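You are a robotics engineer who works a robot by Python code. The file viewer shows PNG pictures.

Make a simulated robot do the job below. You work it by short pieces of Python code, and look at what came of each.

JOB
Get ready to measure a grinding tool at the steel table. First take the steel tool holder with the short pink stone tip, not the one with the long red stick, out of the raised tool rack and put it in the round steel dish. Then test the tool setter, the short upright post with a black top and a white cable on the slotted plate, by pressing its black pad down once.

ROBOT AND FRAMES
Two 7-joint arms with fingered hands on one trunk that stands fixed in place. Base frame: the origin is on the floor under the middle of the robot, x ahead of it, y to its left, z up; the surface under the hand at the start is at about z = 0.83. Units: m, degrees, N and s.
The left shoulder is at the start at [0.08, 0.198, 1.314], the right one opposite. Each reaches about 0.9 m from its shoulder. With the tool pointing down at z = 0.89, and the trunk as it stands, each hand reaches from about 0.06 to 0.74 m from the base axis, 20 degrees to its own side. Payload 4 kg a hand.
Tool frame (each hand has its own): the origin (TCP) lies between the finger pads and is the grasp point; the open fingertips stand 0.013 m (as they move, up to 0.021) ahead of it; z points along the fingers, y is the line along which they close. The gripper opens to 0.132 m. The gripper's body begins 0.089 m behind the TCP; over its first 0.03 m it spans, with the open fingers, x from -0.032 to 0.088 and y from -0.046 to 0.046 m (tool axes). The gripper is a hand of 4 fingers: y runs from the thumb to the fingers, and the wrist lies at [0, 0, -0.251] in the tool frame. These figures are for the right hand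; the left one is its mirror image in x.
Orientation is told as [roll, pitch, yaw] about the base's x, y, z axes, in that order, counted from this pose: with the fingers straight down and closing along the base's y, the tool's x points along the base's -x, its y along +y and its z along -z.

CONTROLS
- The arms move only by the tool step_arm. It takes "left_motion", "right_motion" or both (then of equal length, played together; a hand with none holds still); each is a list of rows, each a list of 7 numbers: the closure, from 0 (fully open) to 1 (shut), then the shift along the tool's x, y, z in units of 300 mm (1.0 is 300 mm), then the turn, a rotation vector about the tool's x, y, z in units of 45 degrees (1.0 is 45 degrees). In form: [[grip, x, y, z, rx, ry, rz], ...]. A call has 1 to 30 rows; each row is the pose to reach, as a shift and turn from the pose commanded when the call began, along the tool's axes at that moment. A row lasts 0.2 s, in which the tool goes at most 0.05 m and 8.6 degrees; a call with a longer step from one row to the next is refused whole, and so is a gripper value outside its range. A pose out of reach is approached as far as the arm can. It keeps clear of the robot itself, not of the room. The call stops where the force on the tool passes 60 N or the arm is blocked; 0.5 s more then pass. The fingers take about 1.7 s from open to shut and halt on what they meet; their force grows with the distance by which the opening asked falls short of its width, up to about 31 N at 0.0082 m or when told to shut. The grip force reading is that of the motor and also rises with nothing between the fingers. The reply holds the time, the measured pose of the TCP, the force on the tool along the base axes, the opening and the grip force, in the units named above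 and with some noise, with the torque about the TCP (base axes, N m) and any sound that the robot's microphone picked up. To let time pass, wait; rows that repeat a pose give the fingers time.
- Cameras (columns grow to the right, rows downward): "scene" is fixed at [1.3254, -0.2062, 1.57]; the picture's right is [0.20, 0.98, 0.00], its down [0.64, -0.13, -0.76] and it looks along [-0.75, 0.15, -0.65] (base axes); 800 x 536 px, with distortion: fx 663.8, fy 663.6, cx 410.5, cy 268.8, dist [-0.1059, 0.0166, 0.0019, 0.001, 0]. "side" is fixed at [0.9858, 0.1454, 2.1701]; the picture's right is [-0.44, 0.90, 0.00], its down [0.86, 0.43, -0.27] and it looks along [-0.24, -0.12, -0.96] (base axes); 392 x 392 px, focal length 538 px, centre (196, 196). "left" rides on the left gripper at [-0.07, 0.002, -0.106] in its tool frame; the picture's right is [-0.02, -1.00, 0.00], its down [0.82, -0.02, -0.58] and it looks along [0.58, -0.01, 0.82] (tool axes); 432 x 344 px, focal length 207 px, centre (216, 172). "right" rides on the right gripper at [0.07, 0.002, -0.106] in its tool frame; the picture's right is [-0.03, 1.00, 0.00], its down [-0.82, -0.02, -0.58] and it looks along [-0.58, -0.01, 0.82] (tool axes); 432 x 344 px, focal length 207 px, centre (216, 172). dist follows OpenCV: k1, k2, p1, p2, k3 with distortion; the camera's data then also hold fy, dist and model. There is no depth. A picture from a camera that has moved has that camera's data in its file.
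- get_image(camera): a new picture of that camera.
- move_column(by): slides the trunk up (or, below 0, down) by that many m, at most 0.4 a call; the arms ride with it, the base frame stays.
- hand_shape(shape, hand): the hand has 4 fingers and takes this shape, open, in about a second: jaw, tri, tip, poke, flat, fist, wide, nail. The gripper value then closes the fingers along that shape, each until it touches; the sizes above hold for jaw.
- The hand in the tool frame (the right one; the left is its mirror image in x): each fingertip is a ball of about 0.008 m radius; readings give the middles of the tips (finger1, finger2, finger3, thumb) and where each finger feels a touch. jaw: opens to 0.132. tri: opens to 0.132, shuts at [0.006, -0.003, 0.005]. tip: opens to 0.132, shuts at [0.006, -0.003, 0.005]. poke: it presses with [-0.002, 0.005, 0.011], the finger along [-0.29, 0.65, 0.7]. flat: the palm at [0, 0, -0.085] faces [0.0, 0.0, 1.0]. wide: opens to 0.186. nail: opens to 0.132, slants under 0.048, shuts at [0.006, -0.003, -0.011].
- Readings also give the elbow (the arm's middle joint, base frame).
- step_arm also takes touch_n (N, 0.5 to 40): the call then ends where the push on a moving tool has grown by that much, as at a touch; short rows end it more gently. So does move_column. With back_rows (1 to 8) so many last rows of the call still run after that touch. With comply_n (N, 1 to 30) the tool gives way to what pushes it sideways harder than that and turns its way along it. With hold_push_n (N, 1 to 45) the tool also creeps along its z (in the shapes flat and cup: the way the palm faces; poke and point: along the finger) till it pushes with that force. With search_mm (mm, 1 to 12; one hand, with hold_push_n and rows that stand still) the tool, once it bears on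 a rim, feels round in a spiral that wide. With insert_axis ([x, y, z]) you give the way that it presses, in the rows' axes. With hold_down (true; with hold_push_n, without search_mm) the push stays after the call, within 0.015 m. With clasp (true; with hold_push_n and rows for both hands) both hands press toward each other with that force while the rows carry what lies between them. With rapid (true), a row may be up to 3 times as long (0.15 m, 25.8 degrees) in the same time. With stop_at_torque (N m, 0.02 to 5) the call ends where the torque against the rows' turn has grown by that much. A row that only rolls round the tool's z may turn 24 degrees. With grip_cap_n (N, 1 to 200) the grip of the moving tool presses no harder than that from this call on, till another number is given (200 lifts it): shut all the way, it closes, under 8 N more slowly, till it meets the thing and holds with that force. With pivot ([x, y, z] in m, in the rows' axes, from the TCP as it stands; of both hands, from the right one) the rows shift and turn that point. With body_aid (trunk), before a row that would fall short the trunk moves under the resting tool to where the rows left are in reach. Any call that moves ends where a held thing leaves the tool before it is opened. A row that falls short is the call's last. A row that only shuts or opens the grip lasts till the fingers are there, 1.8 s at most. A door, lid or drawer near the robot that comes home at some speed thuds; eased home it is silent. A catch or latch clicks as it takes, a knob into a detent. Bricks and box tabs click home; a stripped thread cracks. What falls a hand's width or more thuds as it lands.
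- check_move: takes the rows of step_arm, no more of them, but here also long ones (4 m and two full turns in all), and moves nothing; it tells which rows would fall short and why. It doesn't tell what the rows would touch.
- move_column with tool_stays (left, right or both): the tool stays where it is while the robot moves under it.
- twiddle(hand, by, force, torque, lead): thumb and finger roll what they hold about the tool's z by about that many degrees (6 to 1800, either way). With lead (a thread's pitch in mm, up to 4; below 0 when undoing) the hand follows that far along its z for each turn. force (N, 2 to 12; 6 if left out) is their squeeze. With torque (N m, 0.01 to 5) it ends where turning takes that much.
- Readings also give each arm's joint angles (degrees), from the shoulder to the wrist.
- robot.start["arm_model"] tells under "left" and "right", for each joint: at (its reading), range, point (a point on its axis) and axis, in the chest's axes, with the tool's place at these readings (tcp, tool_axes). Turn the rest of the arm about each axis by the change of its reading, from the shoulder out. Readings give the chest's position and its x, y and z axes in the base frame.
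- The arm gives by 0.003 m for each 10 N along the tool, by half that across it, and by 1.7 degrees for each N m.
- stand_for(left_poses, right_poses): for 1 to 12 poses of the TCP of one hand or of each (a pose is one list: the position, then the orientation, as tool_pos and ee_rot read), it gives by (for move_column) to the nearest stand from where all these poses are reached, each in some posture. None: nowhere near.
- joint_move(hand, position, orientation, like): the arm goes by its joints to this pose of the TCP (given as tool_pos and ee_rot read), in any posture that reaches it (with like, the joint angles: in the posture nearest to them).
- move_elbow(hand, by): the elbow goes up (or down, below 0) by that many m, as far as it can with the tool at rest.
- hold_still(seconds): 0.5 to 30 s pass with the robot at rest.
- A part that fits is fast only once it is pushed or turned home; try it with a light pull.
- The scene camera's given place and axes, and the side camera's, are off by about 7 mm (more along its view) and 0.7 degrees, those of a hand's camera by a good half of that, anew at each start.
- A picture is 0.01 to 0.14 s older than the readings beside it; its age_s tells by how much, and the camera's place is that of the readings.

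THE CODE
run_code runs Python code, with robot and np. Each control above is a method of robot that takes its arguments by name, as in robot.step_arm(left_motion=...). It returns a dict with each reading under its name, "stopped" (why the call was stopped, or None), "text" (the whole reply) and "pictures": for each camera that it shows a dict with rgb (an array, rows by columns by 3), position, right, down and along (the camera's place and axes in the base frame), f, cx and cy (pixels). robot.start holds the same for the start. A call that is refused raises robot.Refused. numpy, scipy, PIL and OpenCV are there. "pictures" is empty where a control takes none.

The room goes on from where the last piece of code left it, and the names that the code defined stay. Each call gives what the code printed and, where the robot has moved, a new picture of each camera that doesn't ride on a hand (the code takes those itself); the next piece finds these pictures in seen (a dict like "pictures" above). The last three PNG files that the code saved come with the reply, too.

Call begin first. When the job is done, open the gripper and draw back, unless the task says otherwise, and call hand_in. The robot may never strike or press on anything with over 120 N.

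Request:
begin()

```text
The code runs in /workdir/runs/start0.
time_s: 0.0
left_tool_pos: [0.5714, 0.2821, 1.1221]
left_ee_rot: [0.1, 0.1, 0.0]
left_wrist_force: [0.6, 0.2, -0.3]
left_torque: [0.01, -0.01, 0.02]
left_gripper_width: 0.132
left_grip_force: 0.1
left_shape: jaw
left_fingertips: [[-0.0191, 0.0738, 0.0055], [0.0181, 0.0739, 0.0043], [0.0172, -0.0739, 0.0043], [-0.0184, -0.0741, 0.0046]]
left_joint angles: [9.6, 24.7, 90.9, 2.0, 71.7, -161.3, 152.1]
left_elbow: [0.2858, 0.2334, 1.2688]
right_tool_pos: [0.6623, -0.0485, 1.1036]
right_ee_rot: [0.0, 0.1, 0.1]
right_wrist_force: [0.1, -0.3, 0.9]
right_torque: [0.0, -0.01, -0.01]
right_gripper_width: 0.1318
right_grip_force: 0.0
right_shape: jaw
right_fingertips: [[0.0175, 0.0729, 0.0052], [-0.018, 0.0739, 0.0052], [-0.0181, -0.0742, 0.0053], [0.0181, -0.0742, 0.0051]]
right_joint angles: [-14.4, 56.5, 30.3, 30.9, 107.9, 161.6, 32.3]
right_elbow: [0.3799, -0.1226, 1.2469]
trunk travel left (down, up): [-0.723, 0.117]
chest position: [0.0036, -0.0003, 1.3145]
chest axes: [[1.0, 0.0, -0.0035], [0.0, 1.0, -0.0007], [0.0035, 0.0007, 1.0]]
at 0 s; pictures: scene, side
```

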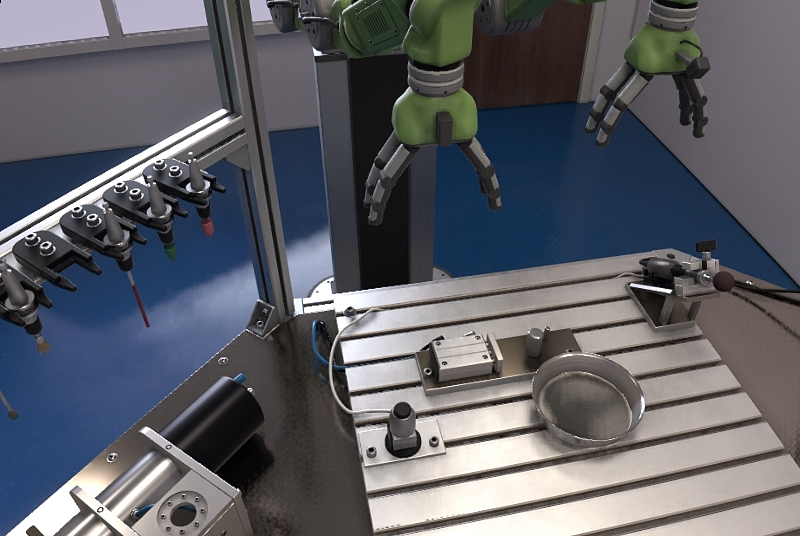

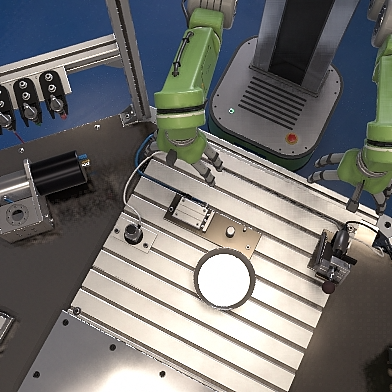

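```python
from PIL import Image
import cv2, json
def save(img,name,s=1,box=None):
    a=img['rgb'] if isinstance(img,dict) else img
    im=Image.fromarray(np.asarray(a).astype(np.uint8))
    if box: im=im.crop(box)
    if s!=1: im=im.resize((int(im.width*s),int(im.height*s)),Image.LANCZOS)
    im.save(name)
print(robot.start.keys())
print(robot.start['arm_model'])
P=robot.start['pictures']
print({k:{a:b for a,b in v.items() if a!='rgb'} for k,v in P.items()})
save(P['scene'],'a.png',4,(0,100,280,370))
save(P['side'],'b.png',6,(0,30,160,170))
r=robot.get_image(camera='right')
print(r.keys())
print(r['text'])
save(r['pictures']['right'],'c.png',2)
```

```text
dict_keys(['stopped', 'text', 'time_s', 'left_tool_pos', 'left_ee_rot', 'left_wrist_force', 'left_torque', 'left_gripper_width', 'left_grip_force', 'left_shape', 'left_fingertips', 'left_joint angles', 'left_elbow', 'right_tool_pos', 'right_ee_rot', 'right_wrist_force', 'right_torque', 'right_gripper_width', 'right_grip_force', 'right_shape', 'right_fingertips', 'right_joint angles', 'right_elbow', 'trunk travel left (down, up)', 'chest position', 'chest axes', 'pictures', 'arm_model'])
{'left': {'at': [9.6, 24.71, 90.94, 1.99, 71.71, -161.27, 152.11], 'range': [[-107.0, 107.0], [-66.0, 124.0], [-26.0, 95.0], [2.0, 147.0], [-164.0, 164.0], [-164.0, 164.0], [-172.0, 172.0]], 'point': [[0.075, 0.1965, 0.1006], [0.0754, 0.1966, 0.0006], [0.1451, 0.2084, -0.1518], [0.2787, 0.231, -0.0461], [0.3804, 0.2482, -0.0324], [0.5613, 0.2787, 0.0645], [0.5618, 0.2789, -0.0055]], 'axis': [[-0.0035, -0.0007, 1.0], [0.1667, -0.986, -0.0001], [0.1667, -0.986, -0.0001], [0.1667, -0.986, -0.0001], [-0.8719, -0.1474, -0.4669], [-0.7693, -0.4057, 0.4935], [-0.0076, -0.002, 1.0]], 'slides': [False, False, False, False, False, False, False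], 'tcp': [0.5632, 0.2792, -0.1869], 'tool_axes': [[-1.0, 0.0005, -0.0076], [0.0005, 1.0, 0.002], [0.0076, 0.002, -1.0]]}, 'right': {'at': [-14.41, 56.5, 30.26, 30.9, 107.91, 161.63, 32.34], 'range': [[-107.0, 107.0], [-66.0, 124.0], [-26.0, 95.0], [2.0, 147.0], [-164.0, 164.0], [-164.0, 164.0], [-172.0, 172.0]], 'point': [[0.075, -0.1985, 0.1003], [0.0754, -0.1985, 0.0003], [0.2113, -0.1636, -0.0919], [0.3756, -0.1214, -0.0648], [0.4755, -0.0957, -0.051], [0.6532, -0.05, 0.0459], [0.6536, -0.0499, -0.0241]], 'axis': [[0.0035, 0.0007, -1.0], [0.2488, -0.9686, 0.0002], [0.2488, -0.9686, 0.0002], [0.2488, -0.9686, 0.0002], [0.8562, 0.22, 0.4675], [0.7351, 0.4637, -0.4946], [0.0067, 0.0014, -1.0]], 'slides': [False, False, False, False, False, False, False], 'tcp': [0.6549, -0.0497, -0.2054], 'tool_axes': [[-1.0, 0.0003, -0.0067], [0.0003, 1.0, 0.0014], [0.0067, 0.0014, -1.0]]}}
{'scene': {'position': array([ 1.3254, -0.2062,  1.57  ]), 'right': array([0.1958, 0.9806, 0.    ]), 'down': array([ 0.6376, -0.1273, -0.7598]), 'along': array([-0.7451,  0.1488, -0.6502]), 'f': 663.8, 'cx': 410.5, 'cy': 268.8, 'fy': 663.6, 'dist': array([-0.1059,  0.0166,  0.0019,  0.001 ,  0.    ]), 'model': 'radial', 'age_s': 0.016}, 'right': {'position': array([ 0.5941, -0.0464,  1.2097]), 'right': array([ 2.540e-02,  9.997e-01, -5.000e-04]), 'down': array([ 0.8161, -0.0204,  0.5777]), 'along': array([ 0.5774, -0.0151, -0.8163]), 'f': 207.2, 'cx': 216.0, 'cy': 172.0, 'age_s': 0.039}, 'left': {'position': array([0.6415, 0.2813, 1.2288]), 'right': array([ 0.023 , -0.9997, -0.0014]), 'down': array([-0.8155, -0.0196,  0.5784]), 'along': array([-0.5783, -0.0121, -0.8158]), 'f': 207.2, 'cx': 216.0, 'cy': 172.0, 'age_s': 0.019}, 'side': {'position': array([0.9858, 0.1454, 2.1701]), 'right': array([-0.444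,  0.896,  0.   ]), 'down': array([ 0.862 ,  0.4271, -0.2731]), 'along': array([-0.2447, -0.1212, -0.962 ]), 'f': 538.5, 'cx': 196.0, 'cy': 196.0, 'age_s': 0.031}}
dict_keys(['stopped', 'text', 'taken', 'pictures'])
taken
at 0 s; pictures: a.png, b.png, c.png
```

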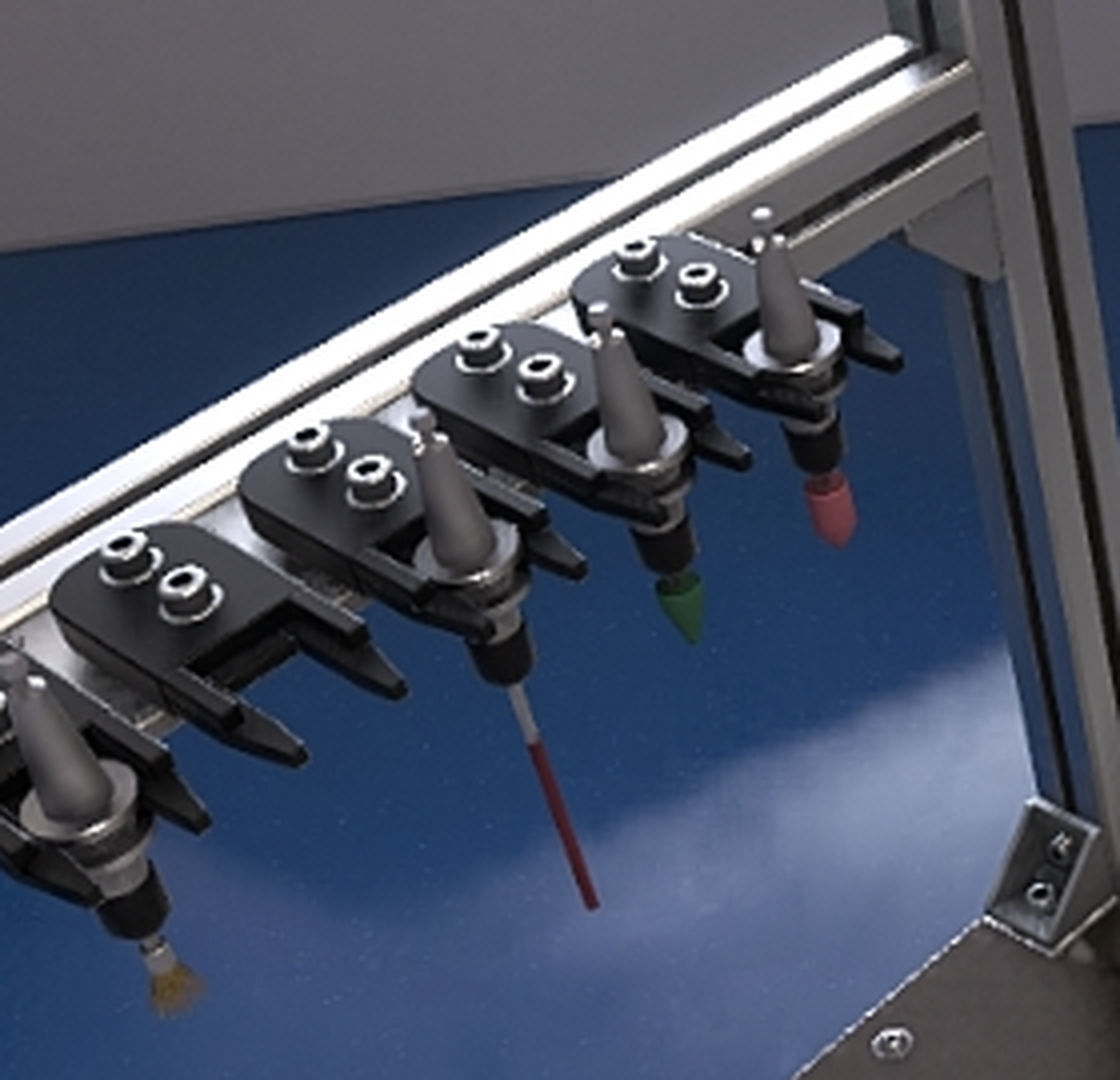

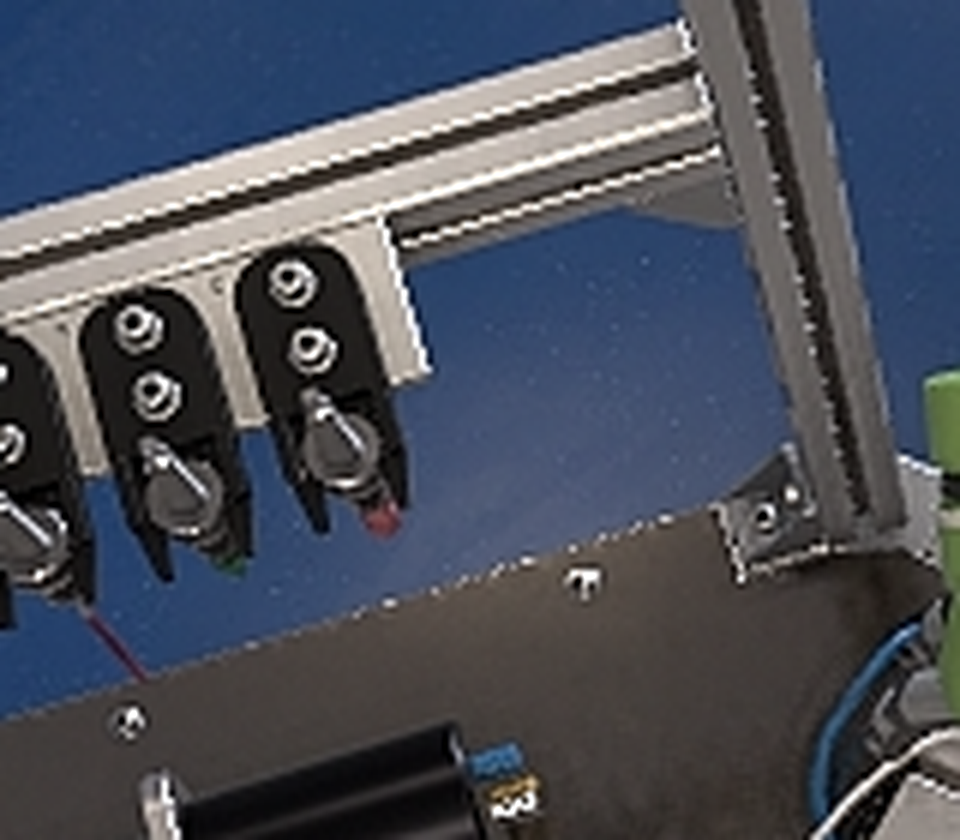

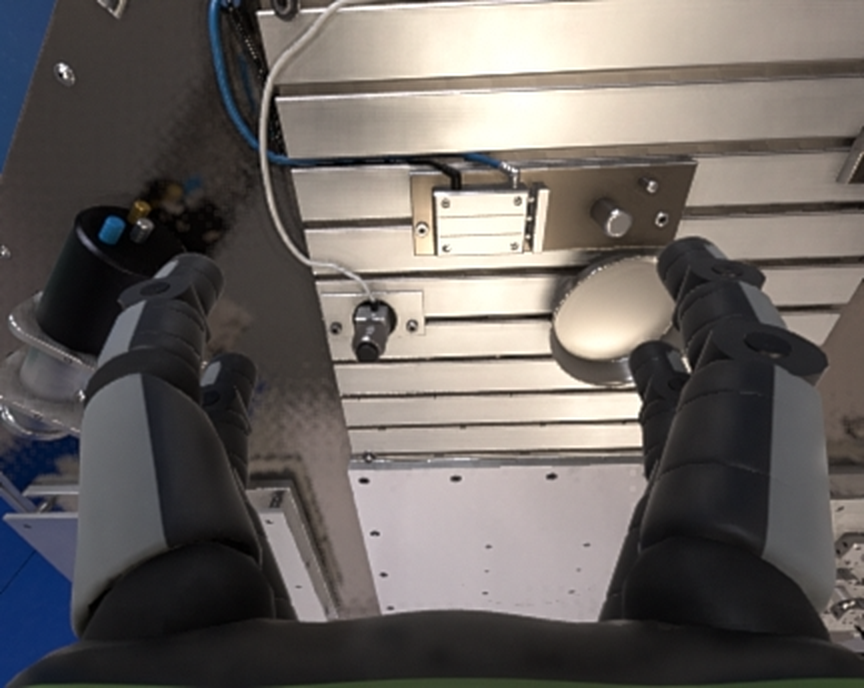

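```python
from scipy.spatial.transform import Rotation as Rot
np.set_printoptions(precision=4,suppress=True,linewidth=150)
def ray(c,u,v):
    fx=c['f']; fy=c.get('fy',fx)
    if 'dist' in c:
        K=np.array([[fx,0,c['cx']],[0,fy,c['cy']],[0,0,1.]])
        x,y=cv2.undistortPoints(np.array([[[u,v]]],float),K,np.array(c['dist'],float))[0,0]
    else:
        x=(u-c['cx'])/fx; y=(v-c['cy'])/fy
    d=x*np.array(c['right'])+y*np.array(c['down'])+np.array(c['along'])
    return np.array(c['position'],float),d/np.linalg.norm(d)
def proj(c,p):
    q=np.array(p,float)-np.array(c['position'])
    x=q@c['right']/(q@c['along']); y=q@c['down']/(q@c['along'])
    if 'dist' in c:
        k1,k2,p1,p2,k3=c['dist']; r2=x*x+y*y; f=1+k1*r2+k2*r2*r2+k3*r2**3
        x,y=x*f+2*p1*x*y+p2*(r2+2*x*x), y*f+p1*(r2+2*y*y)+2*p2*x*y
    return np.array([c['cx']+c['f']*x,c['cy']+c.get('fy',c['f'])*y])
def tri(*obs):
    A=np.zeros((3,3));b=np.zeros(3);rs=[]
    for c,u,v in obs:
        o,d=ray(c,u,v);M=np.eye(3)-np.outer(d,d);A+=M;b+=M@o;rs.append((o,M))
    p=np.linalg.solve(A,b)
    return p,np.array([np.linalg.norm(M@(p-o)) for o,M in rs])
def onz(c,u,v,z):
    o,d=ray(c,u,v); return o+d*(z-o[2])/d[2]
S,T,R0=P['scene'],P['side'],P['right']
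def s4(u,v): return (S,u/4,100+v/4)
def t6(u,v): return (T,u/6,30+v/6)
for n,a,b in [('pink knob',(763,213),(313,398)),('pink tip',(840,545),(385,528)),('pink flange',(793,350),(340,447)),('bolt1',(637,247),(291,280)),('bolt2',(699,275),(311,346)),
  ('green knob',(598,311),(150,447)),('g bolt1',(478,336),(138,323)),('g bolt2',(541,367),(156,393)),('prong R',(900,360),(405,508)),('prong L',(825,412),(322,530)),('red tip',(593,908),(145,678)),('screw',(891,1043),(582,580))]:
    print(n,*tri(s4(*a),t6(*b)))
print('setter',*tri((S,402,410),(T,131,233),(R0,367/2,352/2)))
print('setter',*tri((S,402,410),(R0,367/2,352/2)))
print('dish',*tri((S,588,395),(T,224,279)))
save(S,'a.png',4,(330,300,660,480))
save(T,'b.png',5,(100,180,280,320))
```

```text
pink knob [ 0.6859 -0.3161  1.2133] [0. 0.]
pink tip [ 0.6843 -0.3185  1.1018] [0.002 0.002]
pink flange [ 0.6842 -0.3182  1.1695] [0.0014 0.0014]
bolt1 [ 0.6415 -0.3604  1.1821] [0.0002 0.0002]
bolt2 [ 0.6596 -0.3418  1.1814] [0. 0.]
green knob [ 0.7239 -0.3555  1.2118] [0.0002 0.0002]
g bolt1 [ 0.6779 -0.3998  1.1808] [0.0008 0.0008]
g bolt2 [ 0.6975 -0.3805  1.1809] [0.0006 0.0006]
prong R [ 0.6933 -0.2885  1.1678] [0.001 0.001]
prong L [ 0.7126 -0.309   1.1669] [0.0017 0.0017]
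red tip [ 0.759  -0.3966  1.0403] [0.0006 0.0006]
screw [ 0.5734 -0.3661  0.7726] [0.0025 0.0025]
setter [ 0.8184 -0.1141  0.8997] [0.0029 0.0034 0.0026]
setter [ 0.821  -0.1146  0.8992] [0.0017 0.0017]
dish [0.813  0.1377 0.8592] [0.005 0.005]
at 0 s; pictures: a.png, b.png
```

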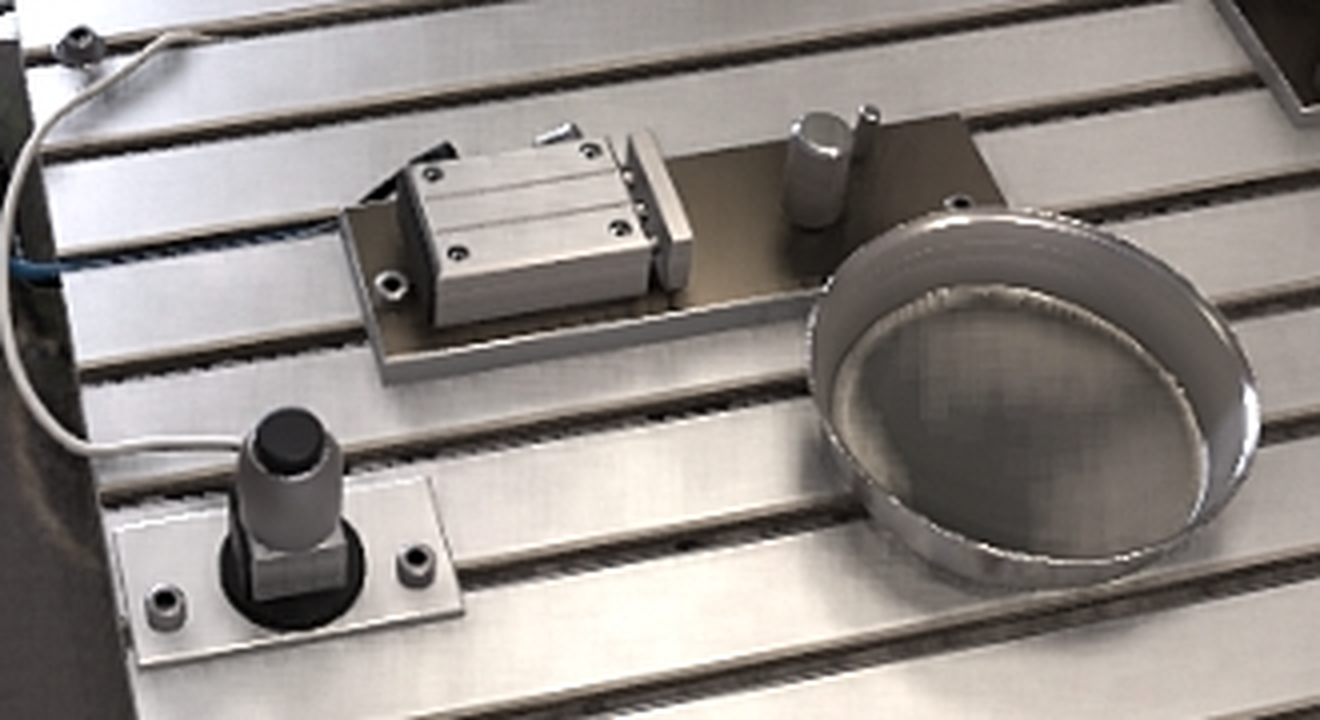

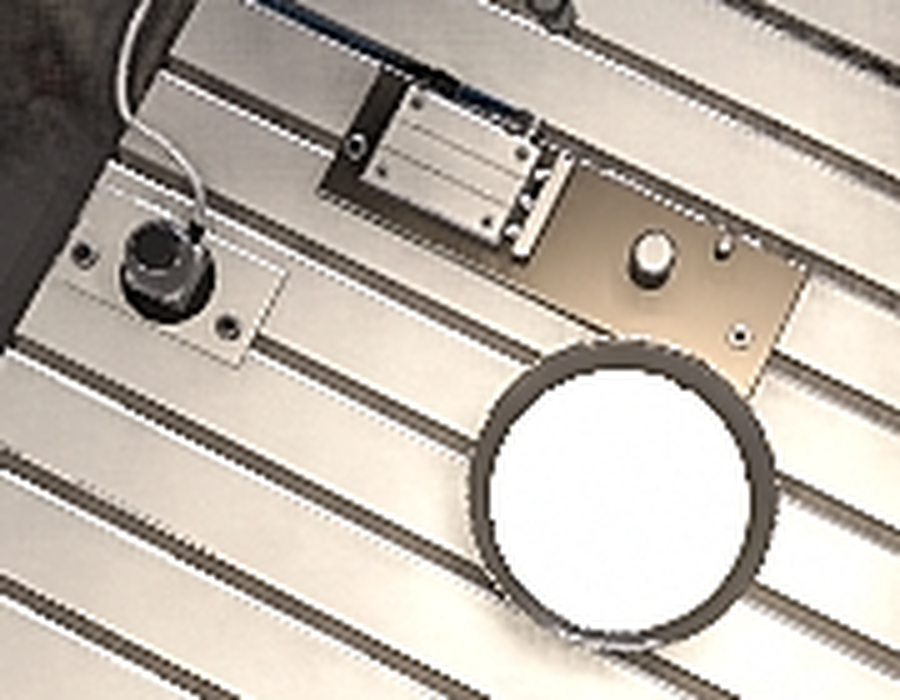

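```python
save(S,'a.png',3,(150,0,400,360))
save(T,'b.png',5,(60,0,240,190))
AM=robot.start['arm_model']
def fk(hand,q,chest=None,axes=None):
    m=AM[hand]
    Rm=np.eye(3);t=np.zeros(3);pts=[];axs=[]
    for i in range(7):
        p=np.array(m['point'][i]);a=np.array(m['axis'][i]);a=a/np.linalg.norm(a)
        pts.append(Rm@p+t);axs.append(Rm@a)
        Ri=Rot.from_rotvec(a*np.radians(q[i]-m['at'][i])).as_matrix()
        t=t+Rm@(p-Ri@p);Rm=Rm@Ri
    tcp=Rm@np.array(m['tcp'])+t; Rt=Rm@np.array(m['tool_axes']).T
    C=np.array(robot.start['chest position'] if chest is None else chest);A=np.array(robot.start['chest axes'] if axes is None else axes).T
    return A@tcp+C,A@Rt,np.array(pts)@A.T+C,np.array(axs)@A.T
for h in ['left','right']:
    r=fk(h,robot.start[h+'_joint angles']);print(r[0],r[1],r[2],sep='\n')
R00=np.diag([-1.,1,-1])
def rpy2R(e): return Rot.from_euler('xyz',e,degrees=True).as_matrix()@R00
def R2rpy(R): return Rot.from_matrix(R@R00.T).as_euler('xyz',degrees=True)
```

```text
[0.5661 0.2789 1.1251]
[[-1.      0.0009  0.0032]
 [ 0.0009  1.      0.0017]
 [-0.0032  0.0017 -1.    ]]
[[0.079  0.1963 1.4147]
 [0.079  0.1963 1.3147]
 [0.1481 0.208  1.162 ]
 [0.2822 0.2307 1.2671]
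 [0.384  0.2479 1.2804]
 [0.5653 0.2785 1.3765]
 [0.5655 0.2787 1.3065]]
[ 0.658  -0.0504  1.1072]
[[-1.     -0.0004  0.0042]
 [-0.0004  1.      0.0003]
 [-0.0042  0.0003 -1.    ]]
[[ 0.079  -0.1987  1.4147]
 [ 0.079  -0.1988  1.3147]
 [ 0.2146 -0.164   1.222 ]
 [ 0.379  -0.1218  1.2486]
 [ 0.4789 -0.0961  1.2621]
 [ 0.6569 -0.0504  1.3585]
 [ 0.6571 -0.0504  1.2885]]
at 0 s; pictures: a.png, b.png
```

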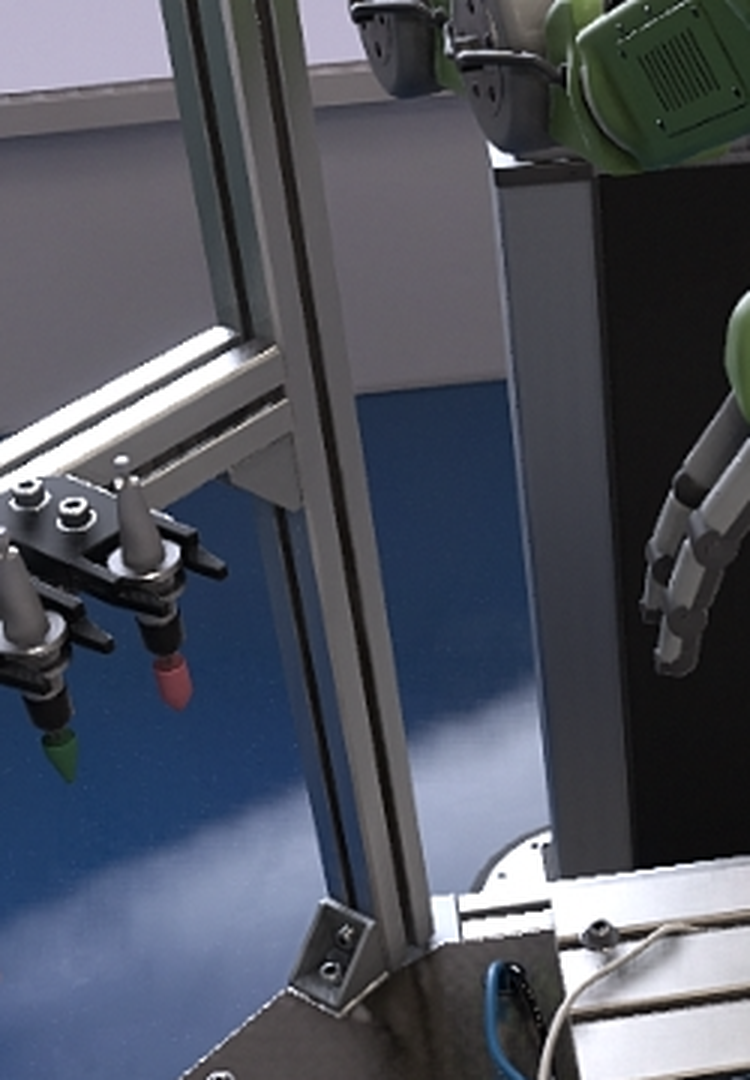

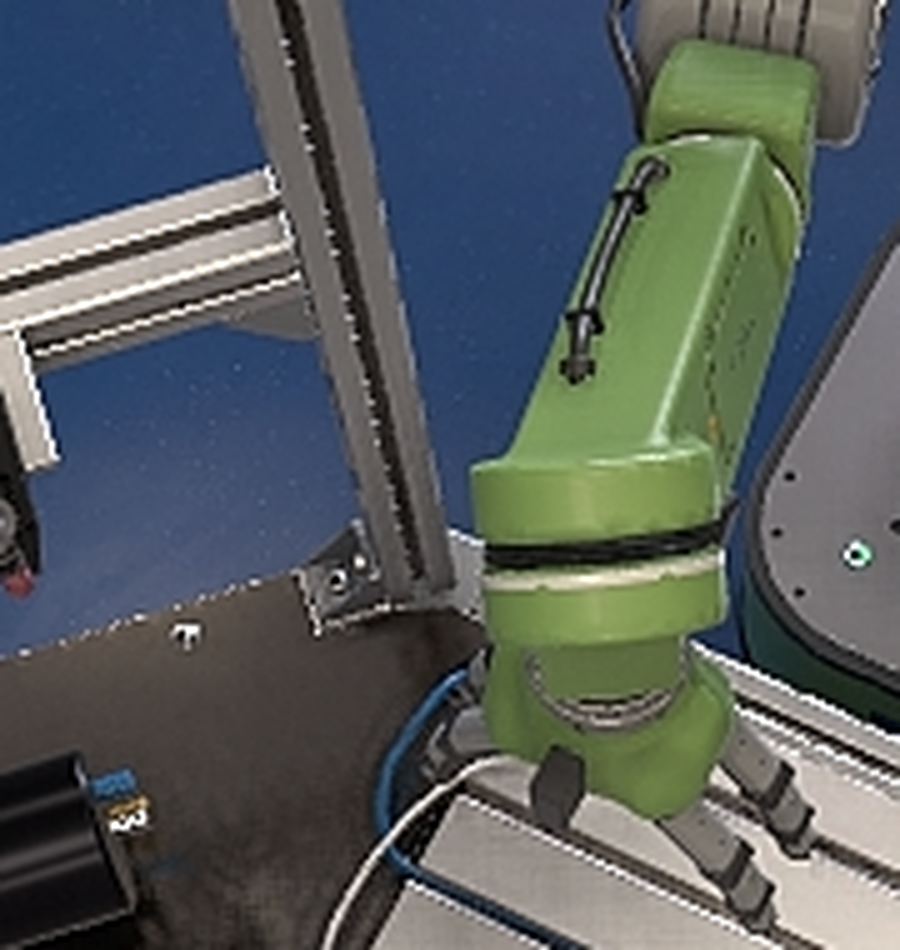

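```python
def s3(u,v): return (S,150+u/3,v/3)
def t5(u,v): return (T,60+u/5,v/5)
print(tri(s3(430,945),t5(455,595)))
print(tri(s3(278,347),t5(293,235)))
print(tri(s3(222,328),t5(268,172)))
print(tri(s3(337,1013),t5(318,630)))
print(tri(s3(290,985),t5(300,570)))
for p in [(0.52,-0.25,0.78),(0.52,-0.25,1.17),(0.52,-0.25,1.4),(0.52,-0.25,1.6)]:
    print(p,proj(S,p),proj(T,p))
r=robot.get_image(camera='left'); save(r['pictures']['left'],'c.png',2)
```

```text
(array([ 0.482 , -0.2457,  0.7638]), array([0.0007, 0.0007]))
(array([ 0.5102, -0.2707,  1.1635]), array([0.0018, 0.0018]))
(array([ 0.4887, -0.2949,  1.1645]), array([0.0012, 0.0012]))
(array([ 0.54  , -0.2997,  0.7781]), array([0.0014, 0.0014]))
(array([ 0.5126, -0.3256,  0.7778]), array([0.002, 0.002]))
(0.52, -0.25, 0.78) [290.746  323.9306] [143.0318 127.4802]
(0.52, -0.25, 1.17) [256.5925 112.4131] [125.3515  53.5813]
(0.52, -0.25, 1.4) [229.075  -73.5868] [108.0356 -18.7943]
(0.52, -0.25, 1.6) [ 200.4459 -287.1384] [  84.21   -118.3795]
at 0 s; pictures: c.png
```

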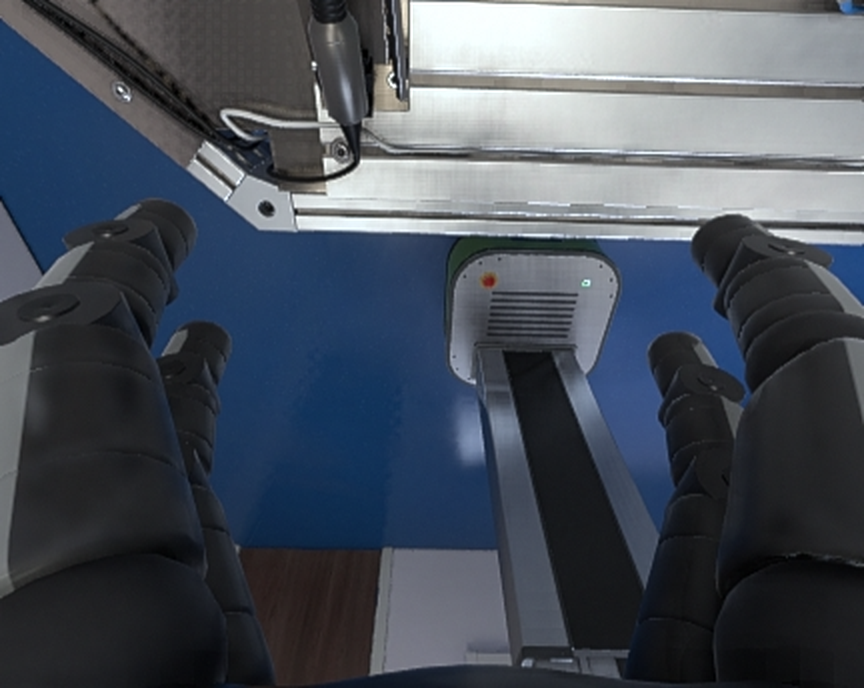

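```python
last=dict(robot.start)
G={'left':0.0,'right':0.0}
def upd(r):
    global last
    if 'right_tool_pos' in r: last=r
    return r
def pose(h='right'): return np.array(last[h+'_tool_pos']),rpy2R(last[h+'_ee_rot'])
def Rtool(yaw,dep,roll=0):
    # tool z heads to yaw, dips by dep; roll 0: tool x below
    y=np.radians(yaw);t=np.radians(dep)
    d=np.array([np.cos(y),np.sin(y),0]);up=np.array([0,0,1.])
    z=d*np.cos(t)-up*np.sin(t); x=-d*np.sin(t)-up*np.cos(t)
    R=np.array([x,np.cross(z,x),z]).T
    return R@Rot.from_euler('z',roll,degrees=True).as_matrix()
def mkrows(h,p,R=None,g=None,step=0.03,ang=6,n=None):
    p0,R0_=pose(h)
    if R is None: R=R0_
    if g is None: g=G[h]
    dp=R0_.T@(np.array(p)-p0); rv=Rot.from_matrix(R0_.T@R).as_rotvec(degrees=True)
    if n is None: n=int(max(1,np.ceil(np.linalg.norm(dp)/step),np.ceil(np.linalg.norm(rv)/ang)))
    return [[g,*(dp*k/n/0.3),*(rv*k/n/45)] for k in range(1,n+1)]
def show(r,h='right'):
    print('stopped',r['stopped'],'| t',r['time_s'],'pos',r[h+'_tool_pos'],'rot',r[h+'_ee_rot'],'F',r[h+'_wrist_force'],'T',r[h+'_torque'],'w',r[h+'_gripper_width'],'gf',r[h+'_grip_force'],'q',r[h+'_joint angles'])
    ex=[l for l in r['text'].split('\n') if not l.startswith(('left_','right_','time_s','trunk travel','chest'))]
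    if ex: print(ex)
def go(h,p,R=None,g=None,step=0.03,ang=6,n=None,**kw):
    rows=mkrows(h,p,R,g,step,ang,n)
    rows=[[float(x) for x in r] for r in rows]
    assert len(rows)<=30,len(rows)
    r=upd(robot.step_arm(**{h+'_motion':rows},**kw))
    if g is not None: G[h]=g
    show(r,h);return r
def chk(h,p,R=None,**k):
    rows=[[float(x) for x in r] for r in mkrows(h,p,R,**k)]
    r=robot.check_move(**{h+'_motion':rows});print(r['text']);return r
def cam(n='right'):
    return robot.get_image(camera=n)['pictures'][n]
print(Rtool(0,90))
chk('right',(0.68,-0.21,1.2),Rtool(-75,40))
print(R2rpy(Rtool(-75,40)))
```

```text
[[-1.  0.  0.]
 [ 0.  1.  0.]
 [-0.  0. -1.]]
every row is in reach
right fingertips at the last pose, as now bent (base frame): [[0.747, -0.184, 1.184], [0.753, -0.207, 1.212], [0.61, -0.245, 1.211], [0.604, -0.222, 1.184]]
[  0. -50. -75.]
at 0 s; pictures: scene, side
```

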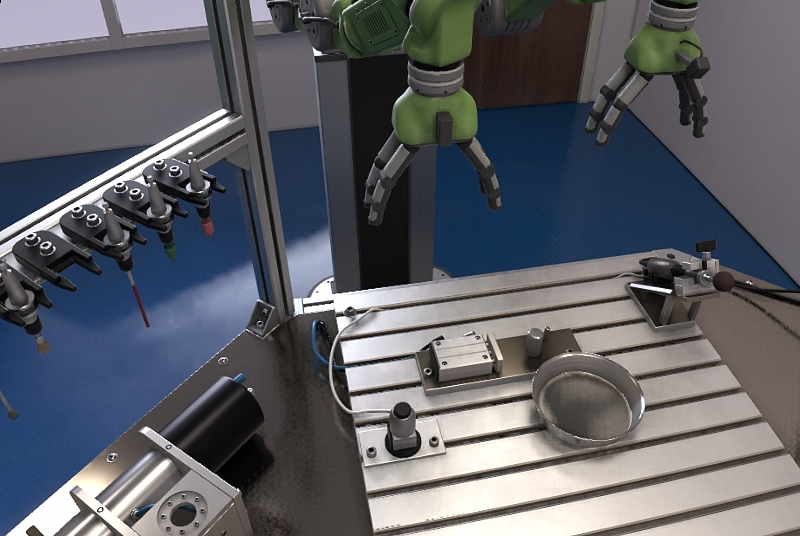

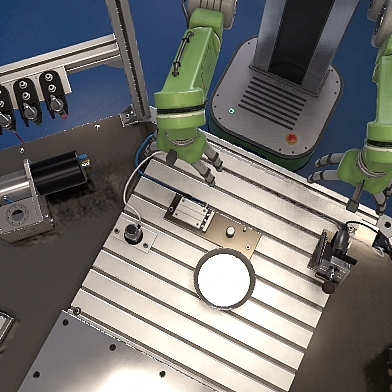

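```python
go('right',(0.68,-0.21,1.2),Rtool(-75,40))
V1=cam(); save(V1,'c.png',3)
```

```text
stopped None | t 4.2 pos [0.6777, -0.2093, 1.2014] rot [-0.2, -49.7, -75.0] F [0.1, -0.4, 0.0] T [0.0, -0.01, 0.0] w 0.1318 gf 0.1 q [-17.5, 46.2, 37.6, 38.4, 66.2, 146.0, 97.2]
["right joints allow a turn about the tool's z of: [90.0, -280.0]"]
at 4 s; pictures: scene, side, c.png
```

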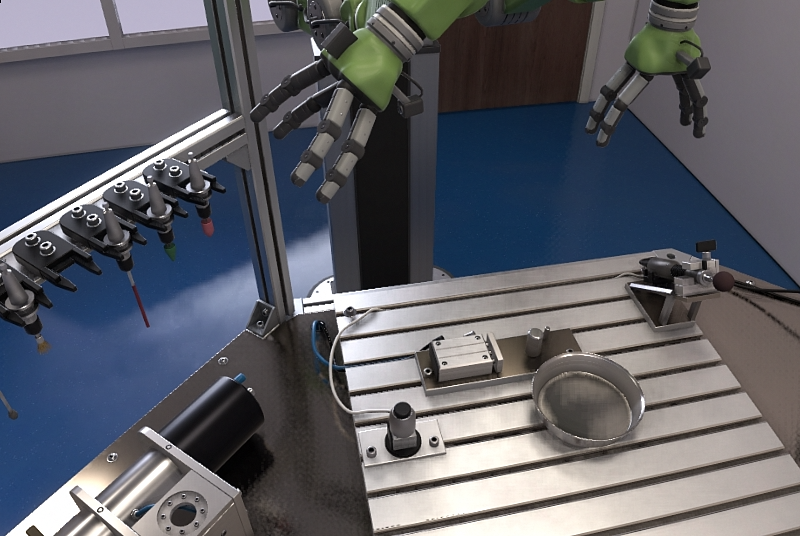

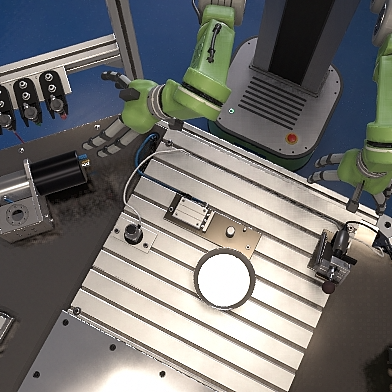

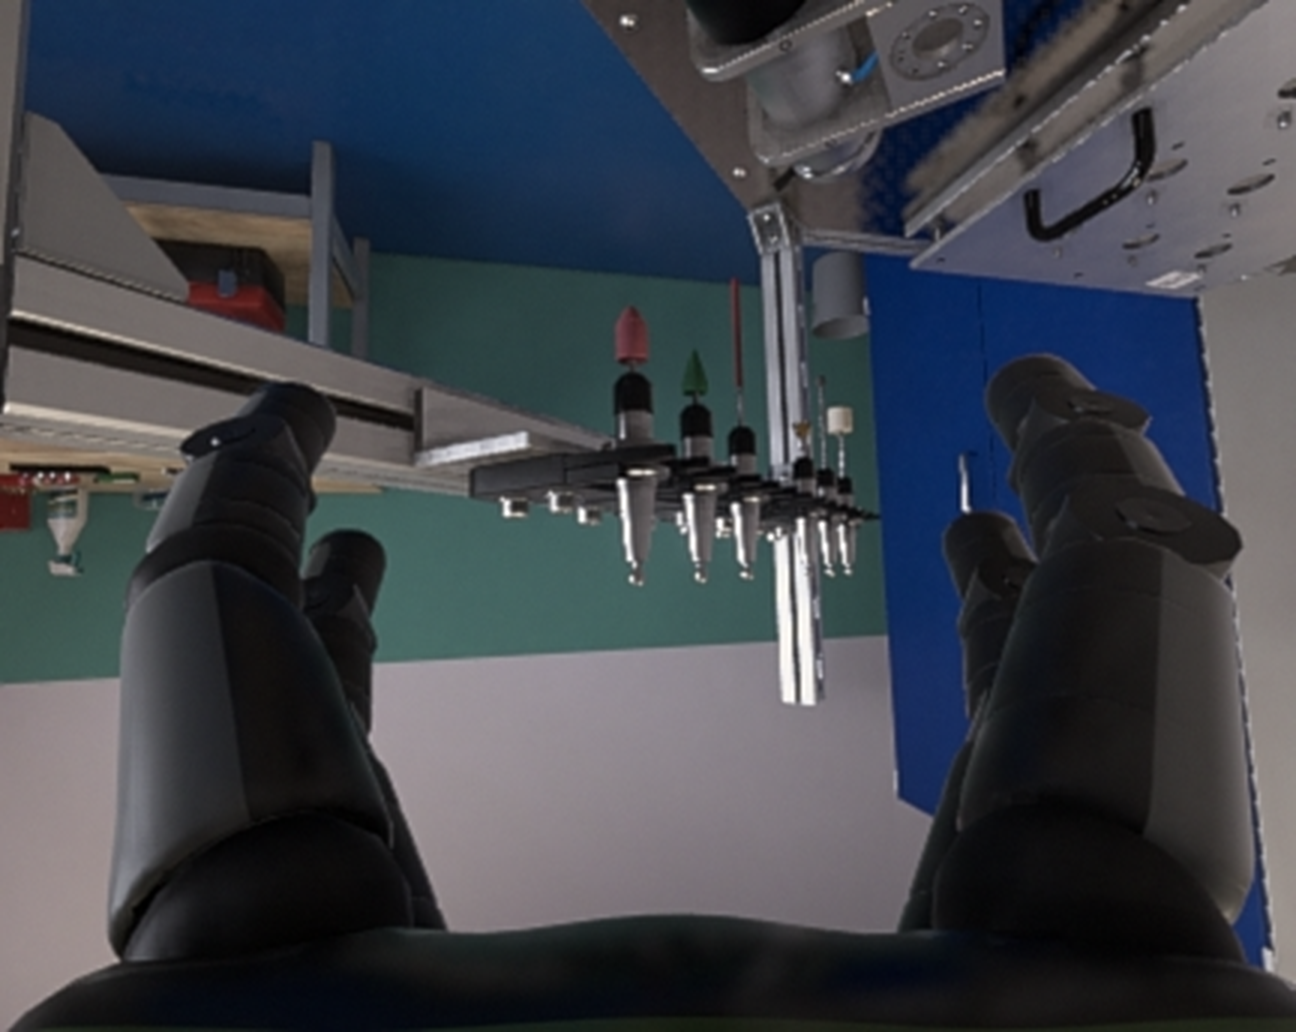

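```python
save(np.rot90(V1['rgb'][85:210,140:290],2),'c.png',8)
print(proj(V1,(0.6859,-0.3161,1.2133))*3,proj(V1,(0.6843,-0.3185,1.1018))*3)
ims=[]
for sh in ['tri','tip']:
    r=upd(robot.hand_shape(shape=sh,hand='right'));print(sh,r['right_fingertips'],r['right_gripper_width'])
    for g in [0.6,0.85]:
        r=go('right',pose()[0],None,g=g,n=1);print(r['right_fingertips'])
    ims.append(np.hstack([np.rot90(cam()['rgb'],2),cv2.resize(cam('scene')['rgb'][0:230,180:468],(432,344),interpolation=cv2.INTER_CUBIC)]))
save(np.vstack(ims),'a.png',1.5)
```

```text
[599.0799 563.3585] [590.5461 277.1132]
tri [[0.0175, 0.0729, 0.0052], [-0.018, 0.0739, 0.0052], [-0.0181, -0.0742, 0.0053], [0.0181, -0.0742, 0.0051]] 0.1318
stopped None | t 7.3 pos [0.6776, -0.2094, 1.2016] rot [-0.2, -49.7, -75.0] F [0.5, 0.1, -0.6] T [0.0, 0.0, 0.01] w 0.0514 gf 0.1 q [-17.5, 46.3, 37.6, 38.4, 66.2, 146.0, 97.2]
["right joints allow a turn about the tool's z of: [80.0, -290.0]"]
[[0.0172, 0.0336, 0.0049], [-0.0175, 0.0328, 0.0052], [-0.0185, -0.0334, 0.0046], [0.018, -0.0335, 0.0047]]
stopped None | t 8.6 pos [0.6776, -0.2094, 1.2016] rot [-0.2, -49.7, -75.0] F [0.6, -0.4, 0.1] T [0.01, 0.0, -0.01] w 0.0199 gf 0.0 q [-17.5, 46.3, 37.6, 38.4, 66.2, 146.0, 97.2]
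["right joints allow a turn about the tool's z of: [80.0, -290.0]"]
[[0.018, 0.0149, 0.0043], [-0.0181, 0.0149, 0.0042], [-0.0177, -0.0153, 0.0038], [0.0171, -0.0172, 0.0046]]
tip [[0.0179, 0.0723, 0.0046], [-0.0179, 0.0725, 0.0057], [-0.0183, -0.0732, 0.0058], [0.0178, -0.0731, 0.0056]] 0.123
stopped None | t 11.8 pos [0.6776, -0.2094, 1.2016] rot [-0.2, -49.7, -75.0] F [0.0, -0.8, 0.1] T [-0.01, 0.0, 0.02] w 0.0516 gf 0.0 q [-17.5, 46.3, 37.6, 38.4, 66.2, 146.0, 97.2]
["right joints allow a turn about the tool's z of: [80.0, -290.0]"]
[[0.0175, 0.0338, 0.0049], [-0.0182, 0.0341, 0.006], [-0.0177, -0.0334, 0.0062], [0.0179, -0.0338, 0.005]]
stopped None | t 13.3 pos [0.6776, -0.2094, 1.2016] rot [-0.2, -49.7, -75.0] F [0.1, -1.2, -1.0] T [0.01, -0.01, 0.01] w 0.019 gf 0.0 q [-17.5, 46.3, 37.6, 38.4, 66.2, 146.0, 97.2]
["right joints allow a turn about the tool's z of: [80.0, -290.0]"]
[[0.0183, 0.0169, 0.0043], [-0.0184, 0.017, 0.0043], [-0.0182, -0.0174, 0.0049], [0.0173, -0.0162, 0.0062]]
at 13 s; pictures: scene, side, c.png, a.png
```

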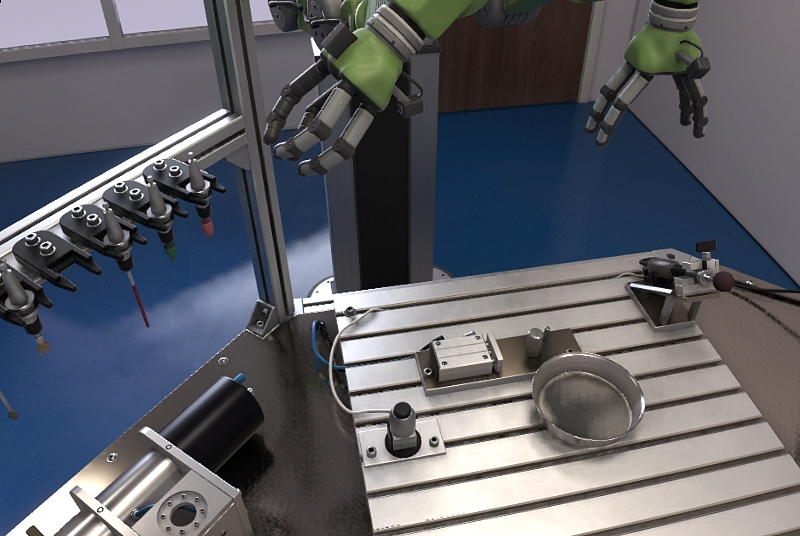

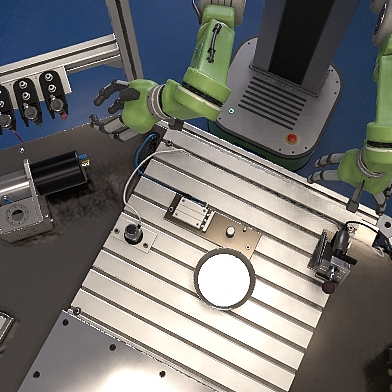

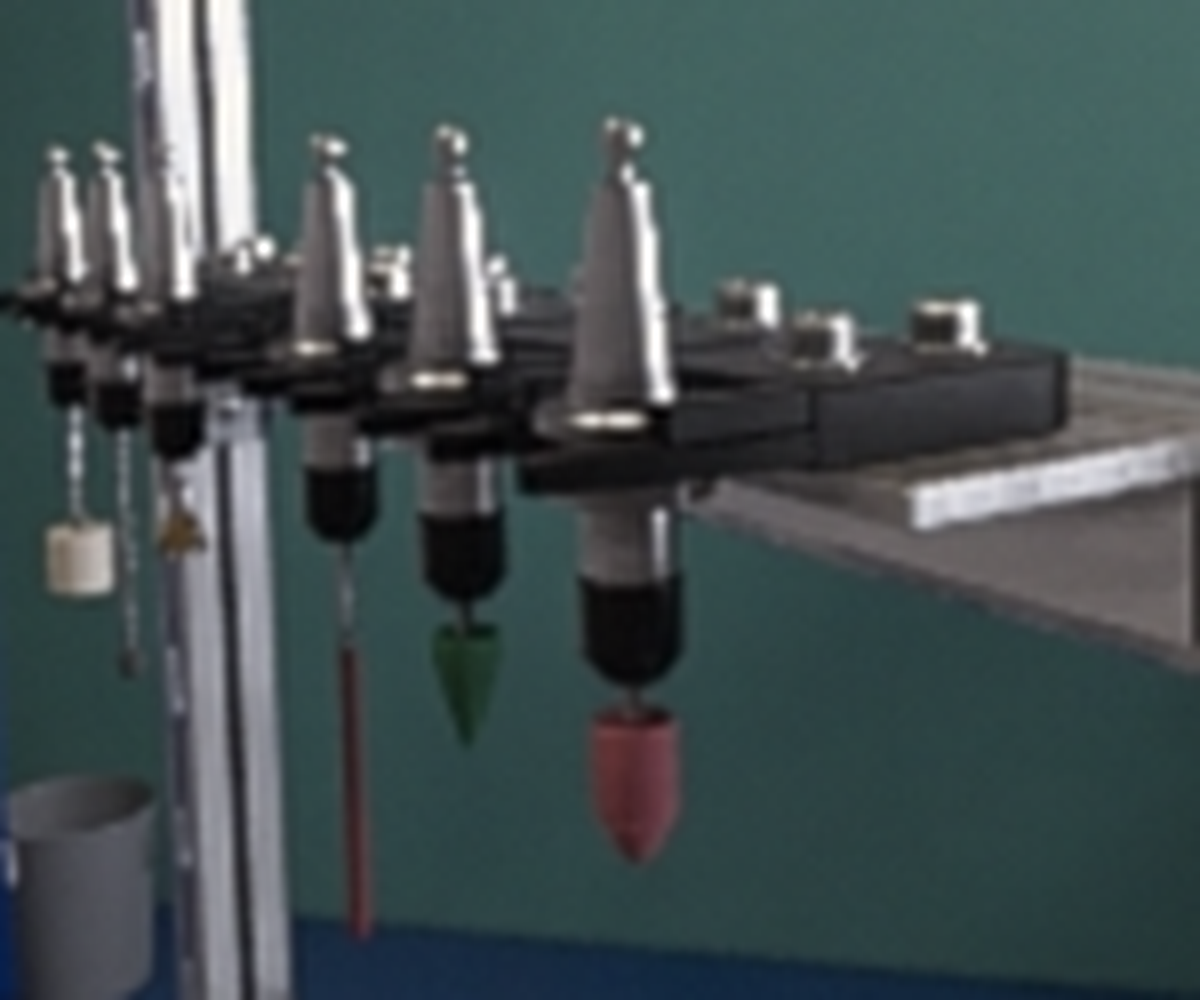

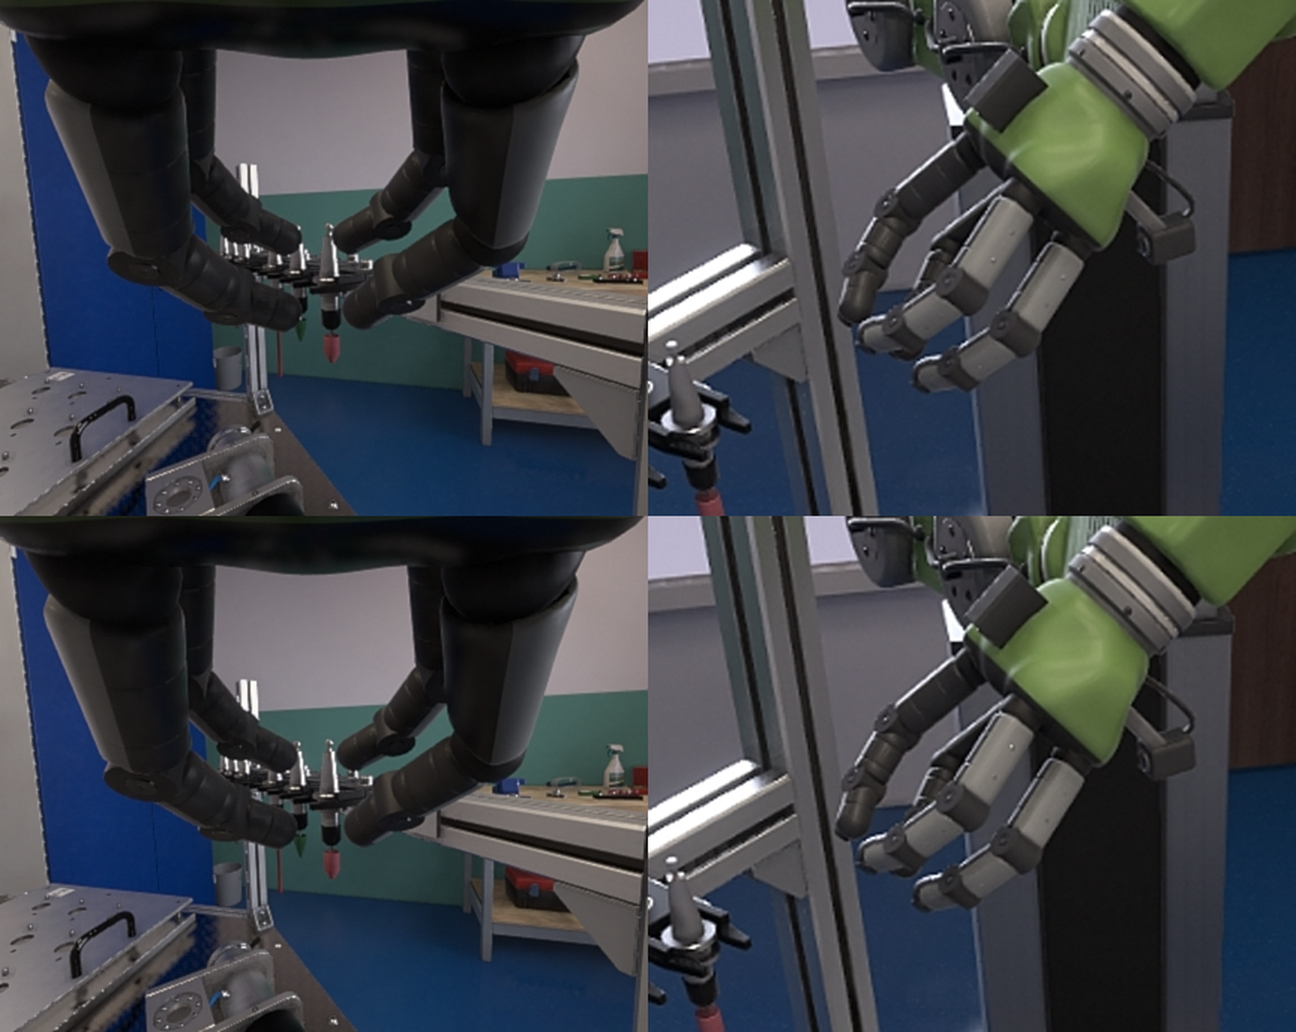

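```python
upd(robot.hand_shape(shape='jaw',hand='right')); G['right']=0
def avg(n,k=6):
    cs=[cam(n) for _ in range(k)]
    c=dict(cs[-1]); c['rgb']=np.mean([x['rgb'].astype(float) for x in cs],0); 
    for key in ['position','right','down','along']: c[key]=np.mean([x[key] for x in cs],0)
    return c
def gam(a,g=0.55): return (255*(np.clip(a,0,255)/255.)**g)
SA=avg('scene');TA=avg('side')
save(gam(SA['rgb']),'a.png',9,(0,190,145,310))
save(gam(SA['rgb']),'b.png',11,(130,140,240,245))
save(gam(TA['rgb']),'c.png',14,(0,60,80,130))
```

```text
at 14 s; pictures: scene, side, a.png, b.png, c.png
```

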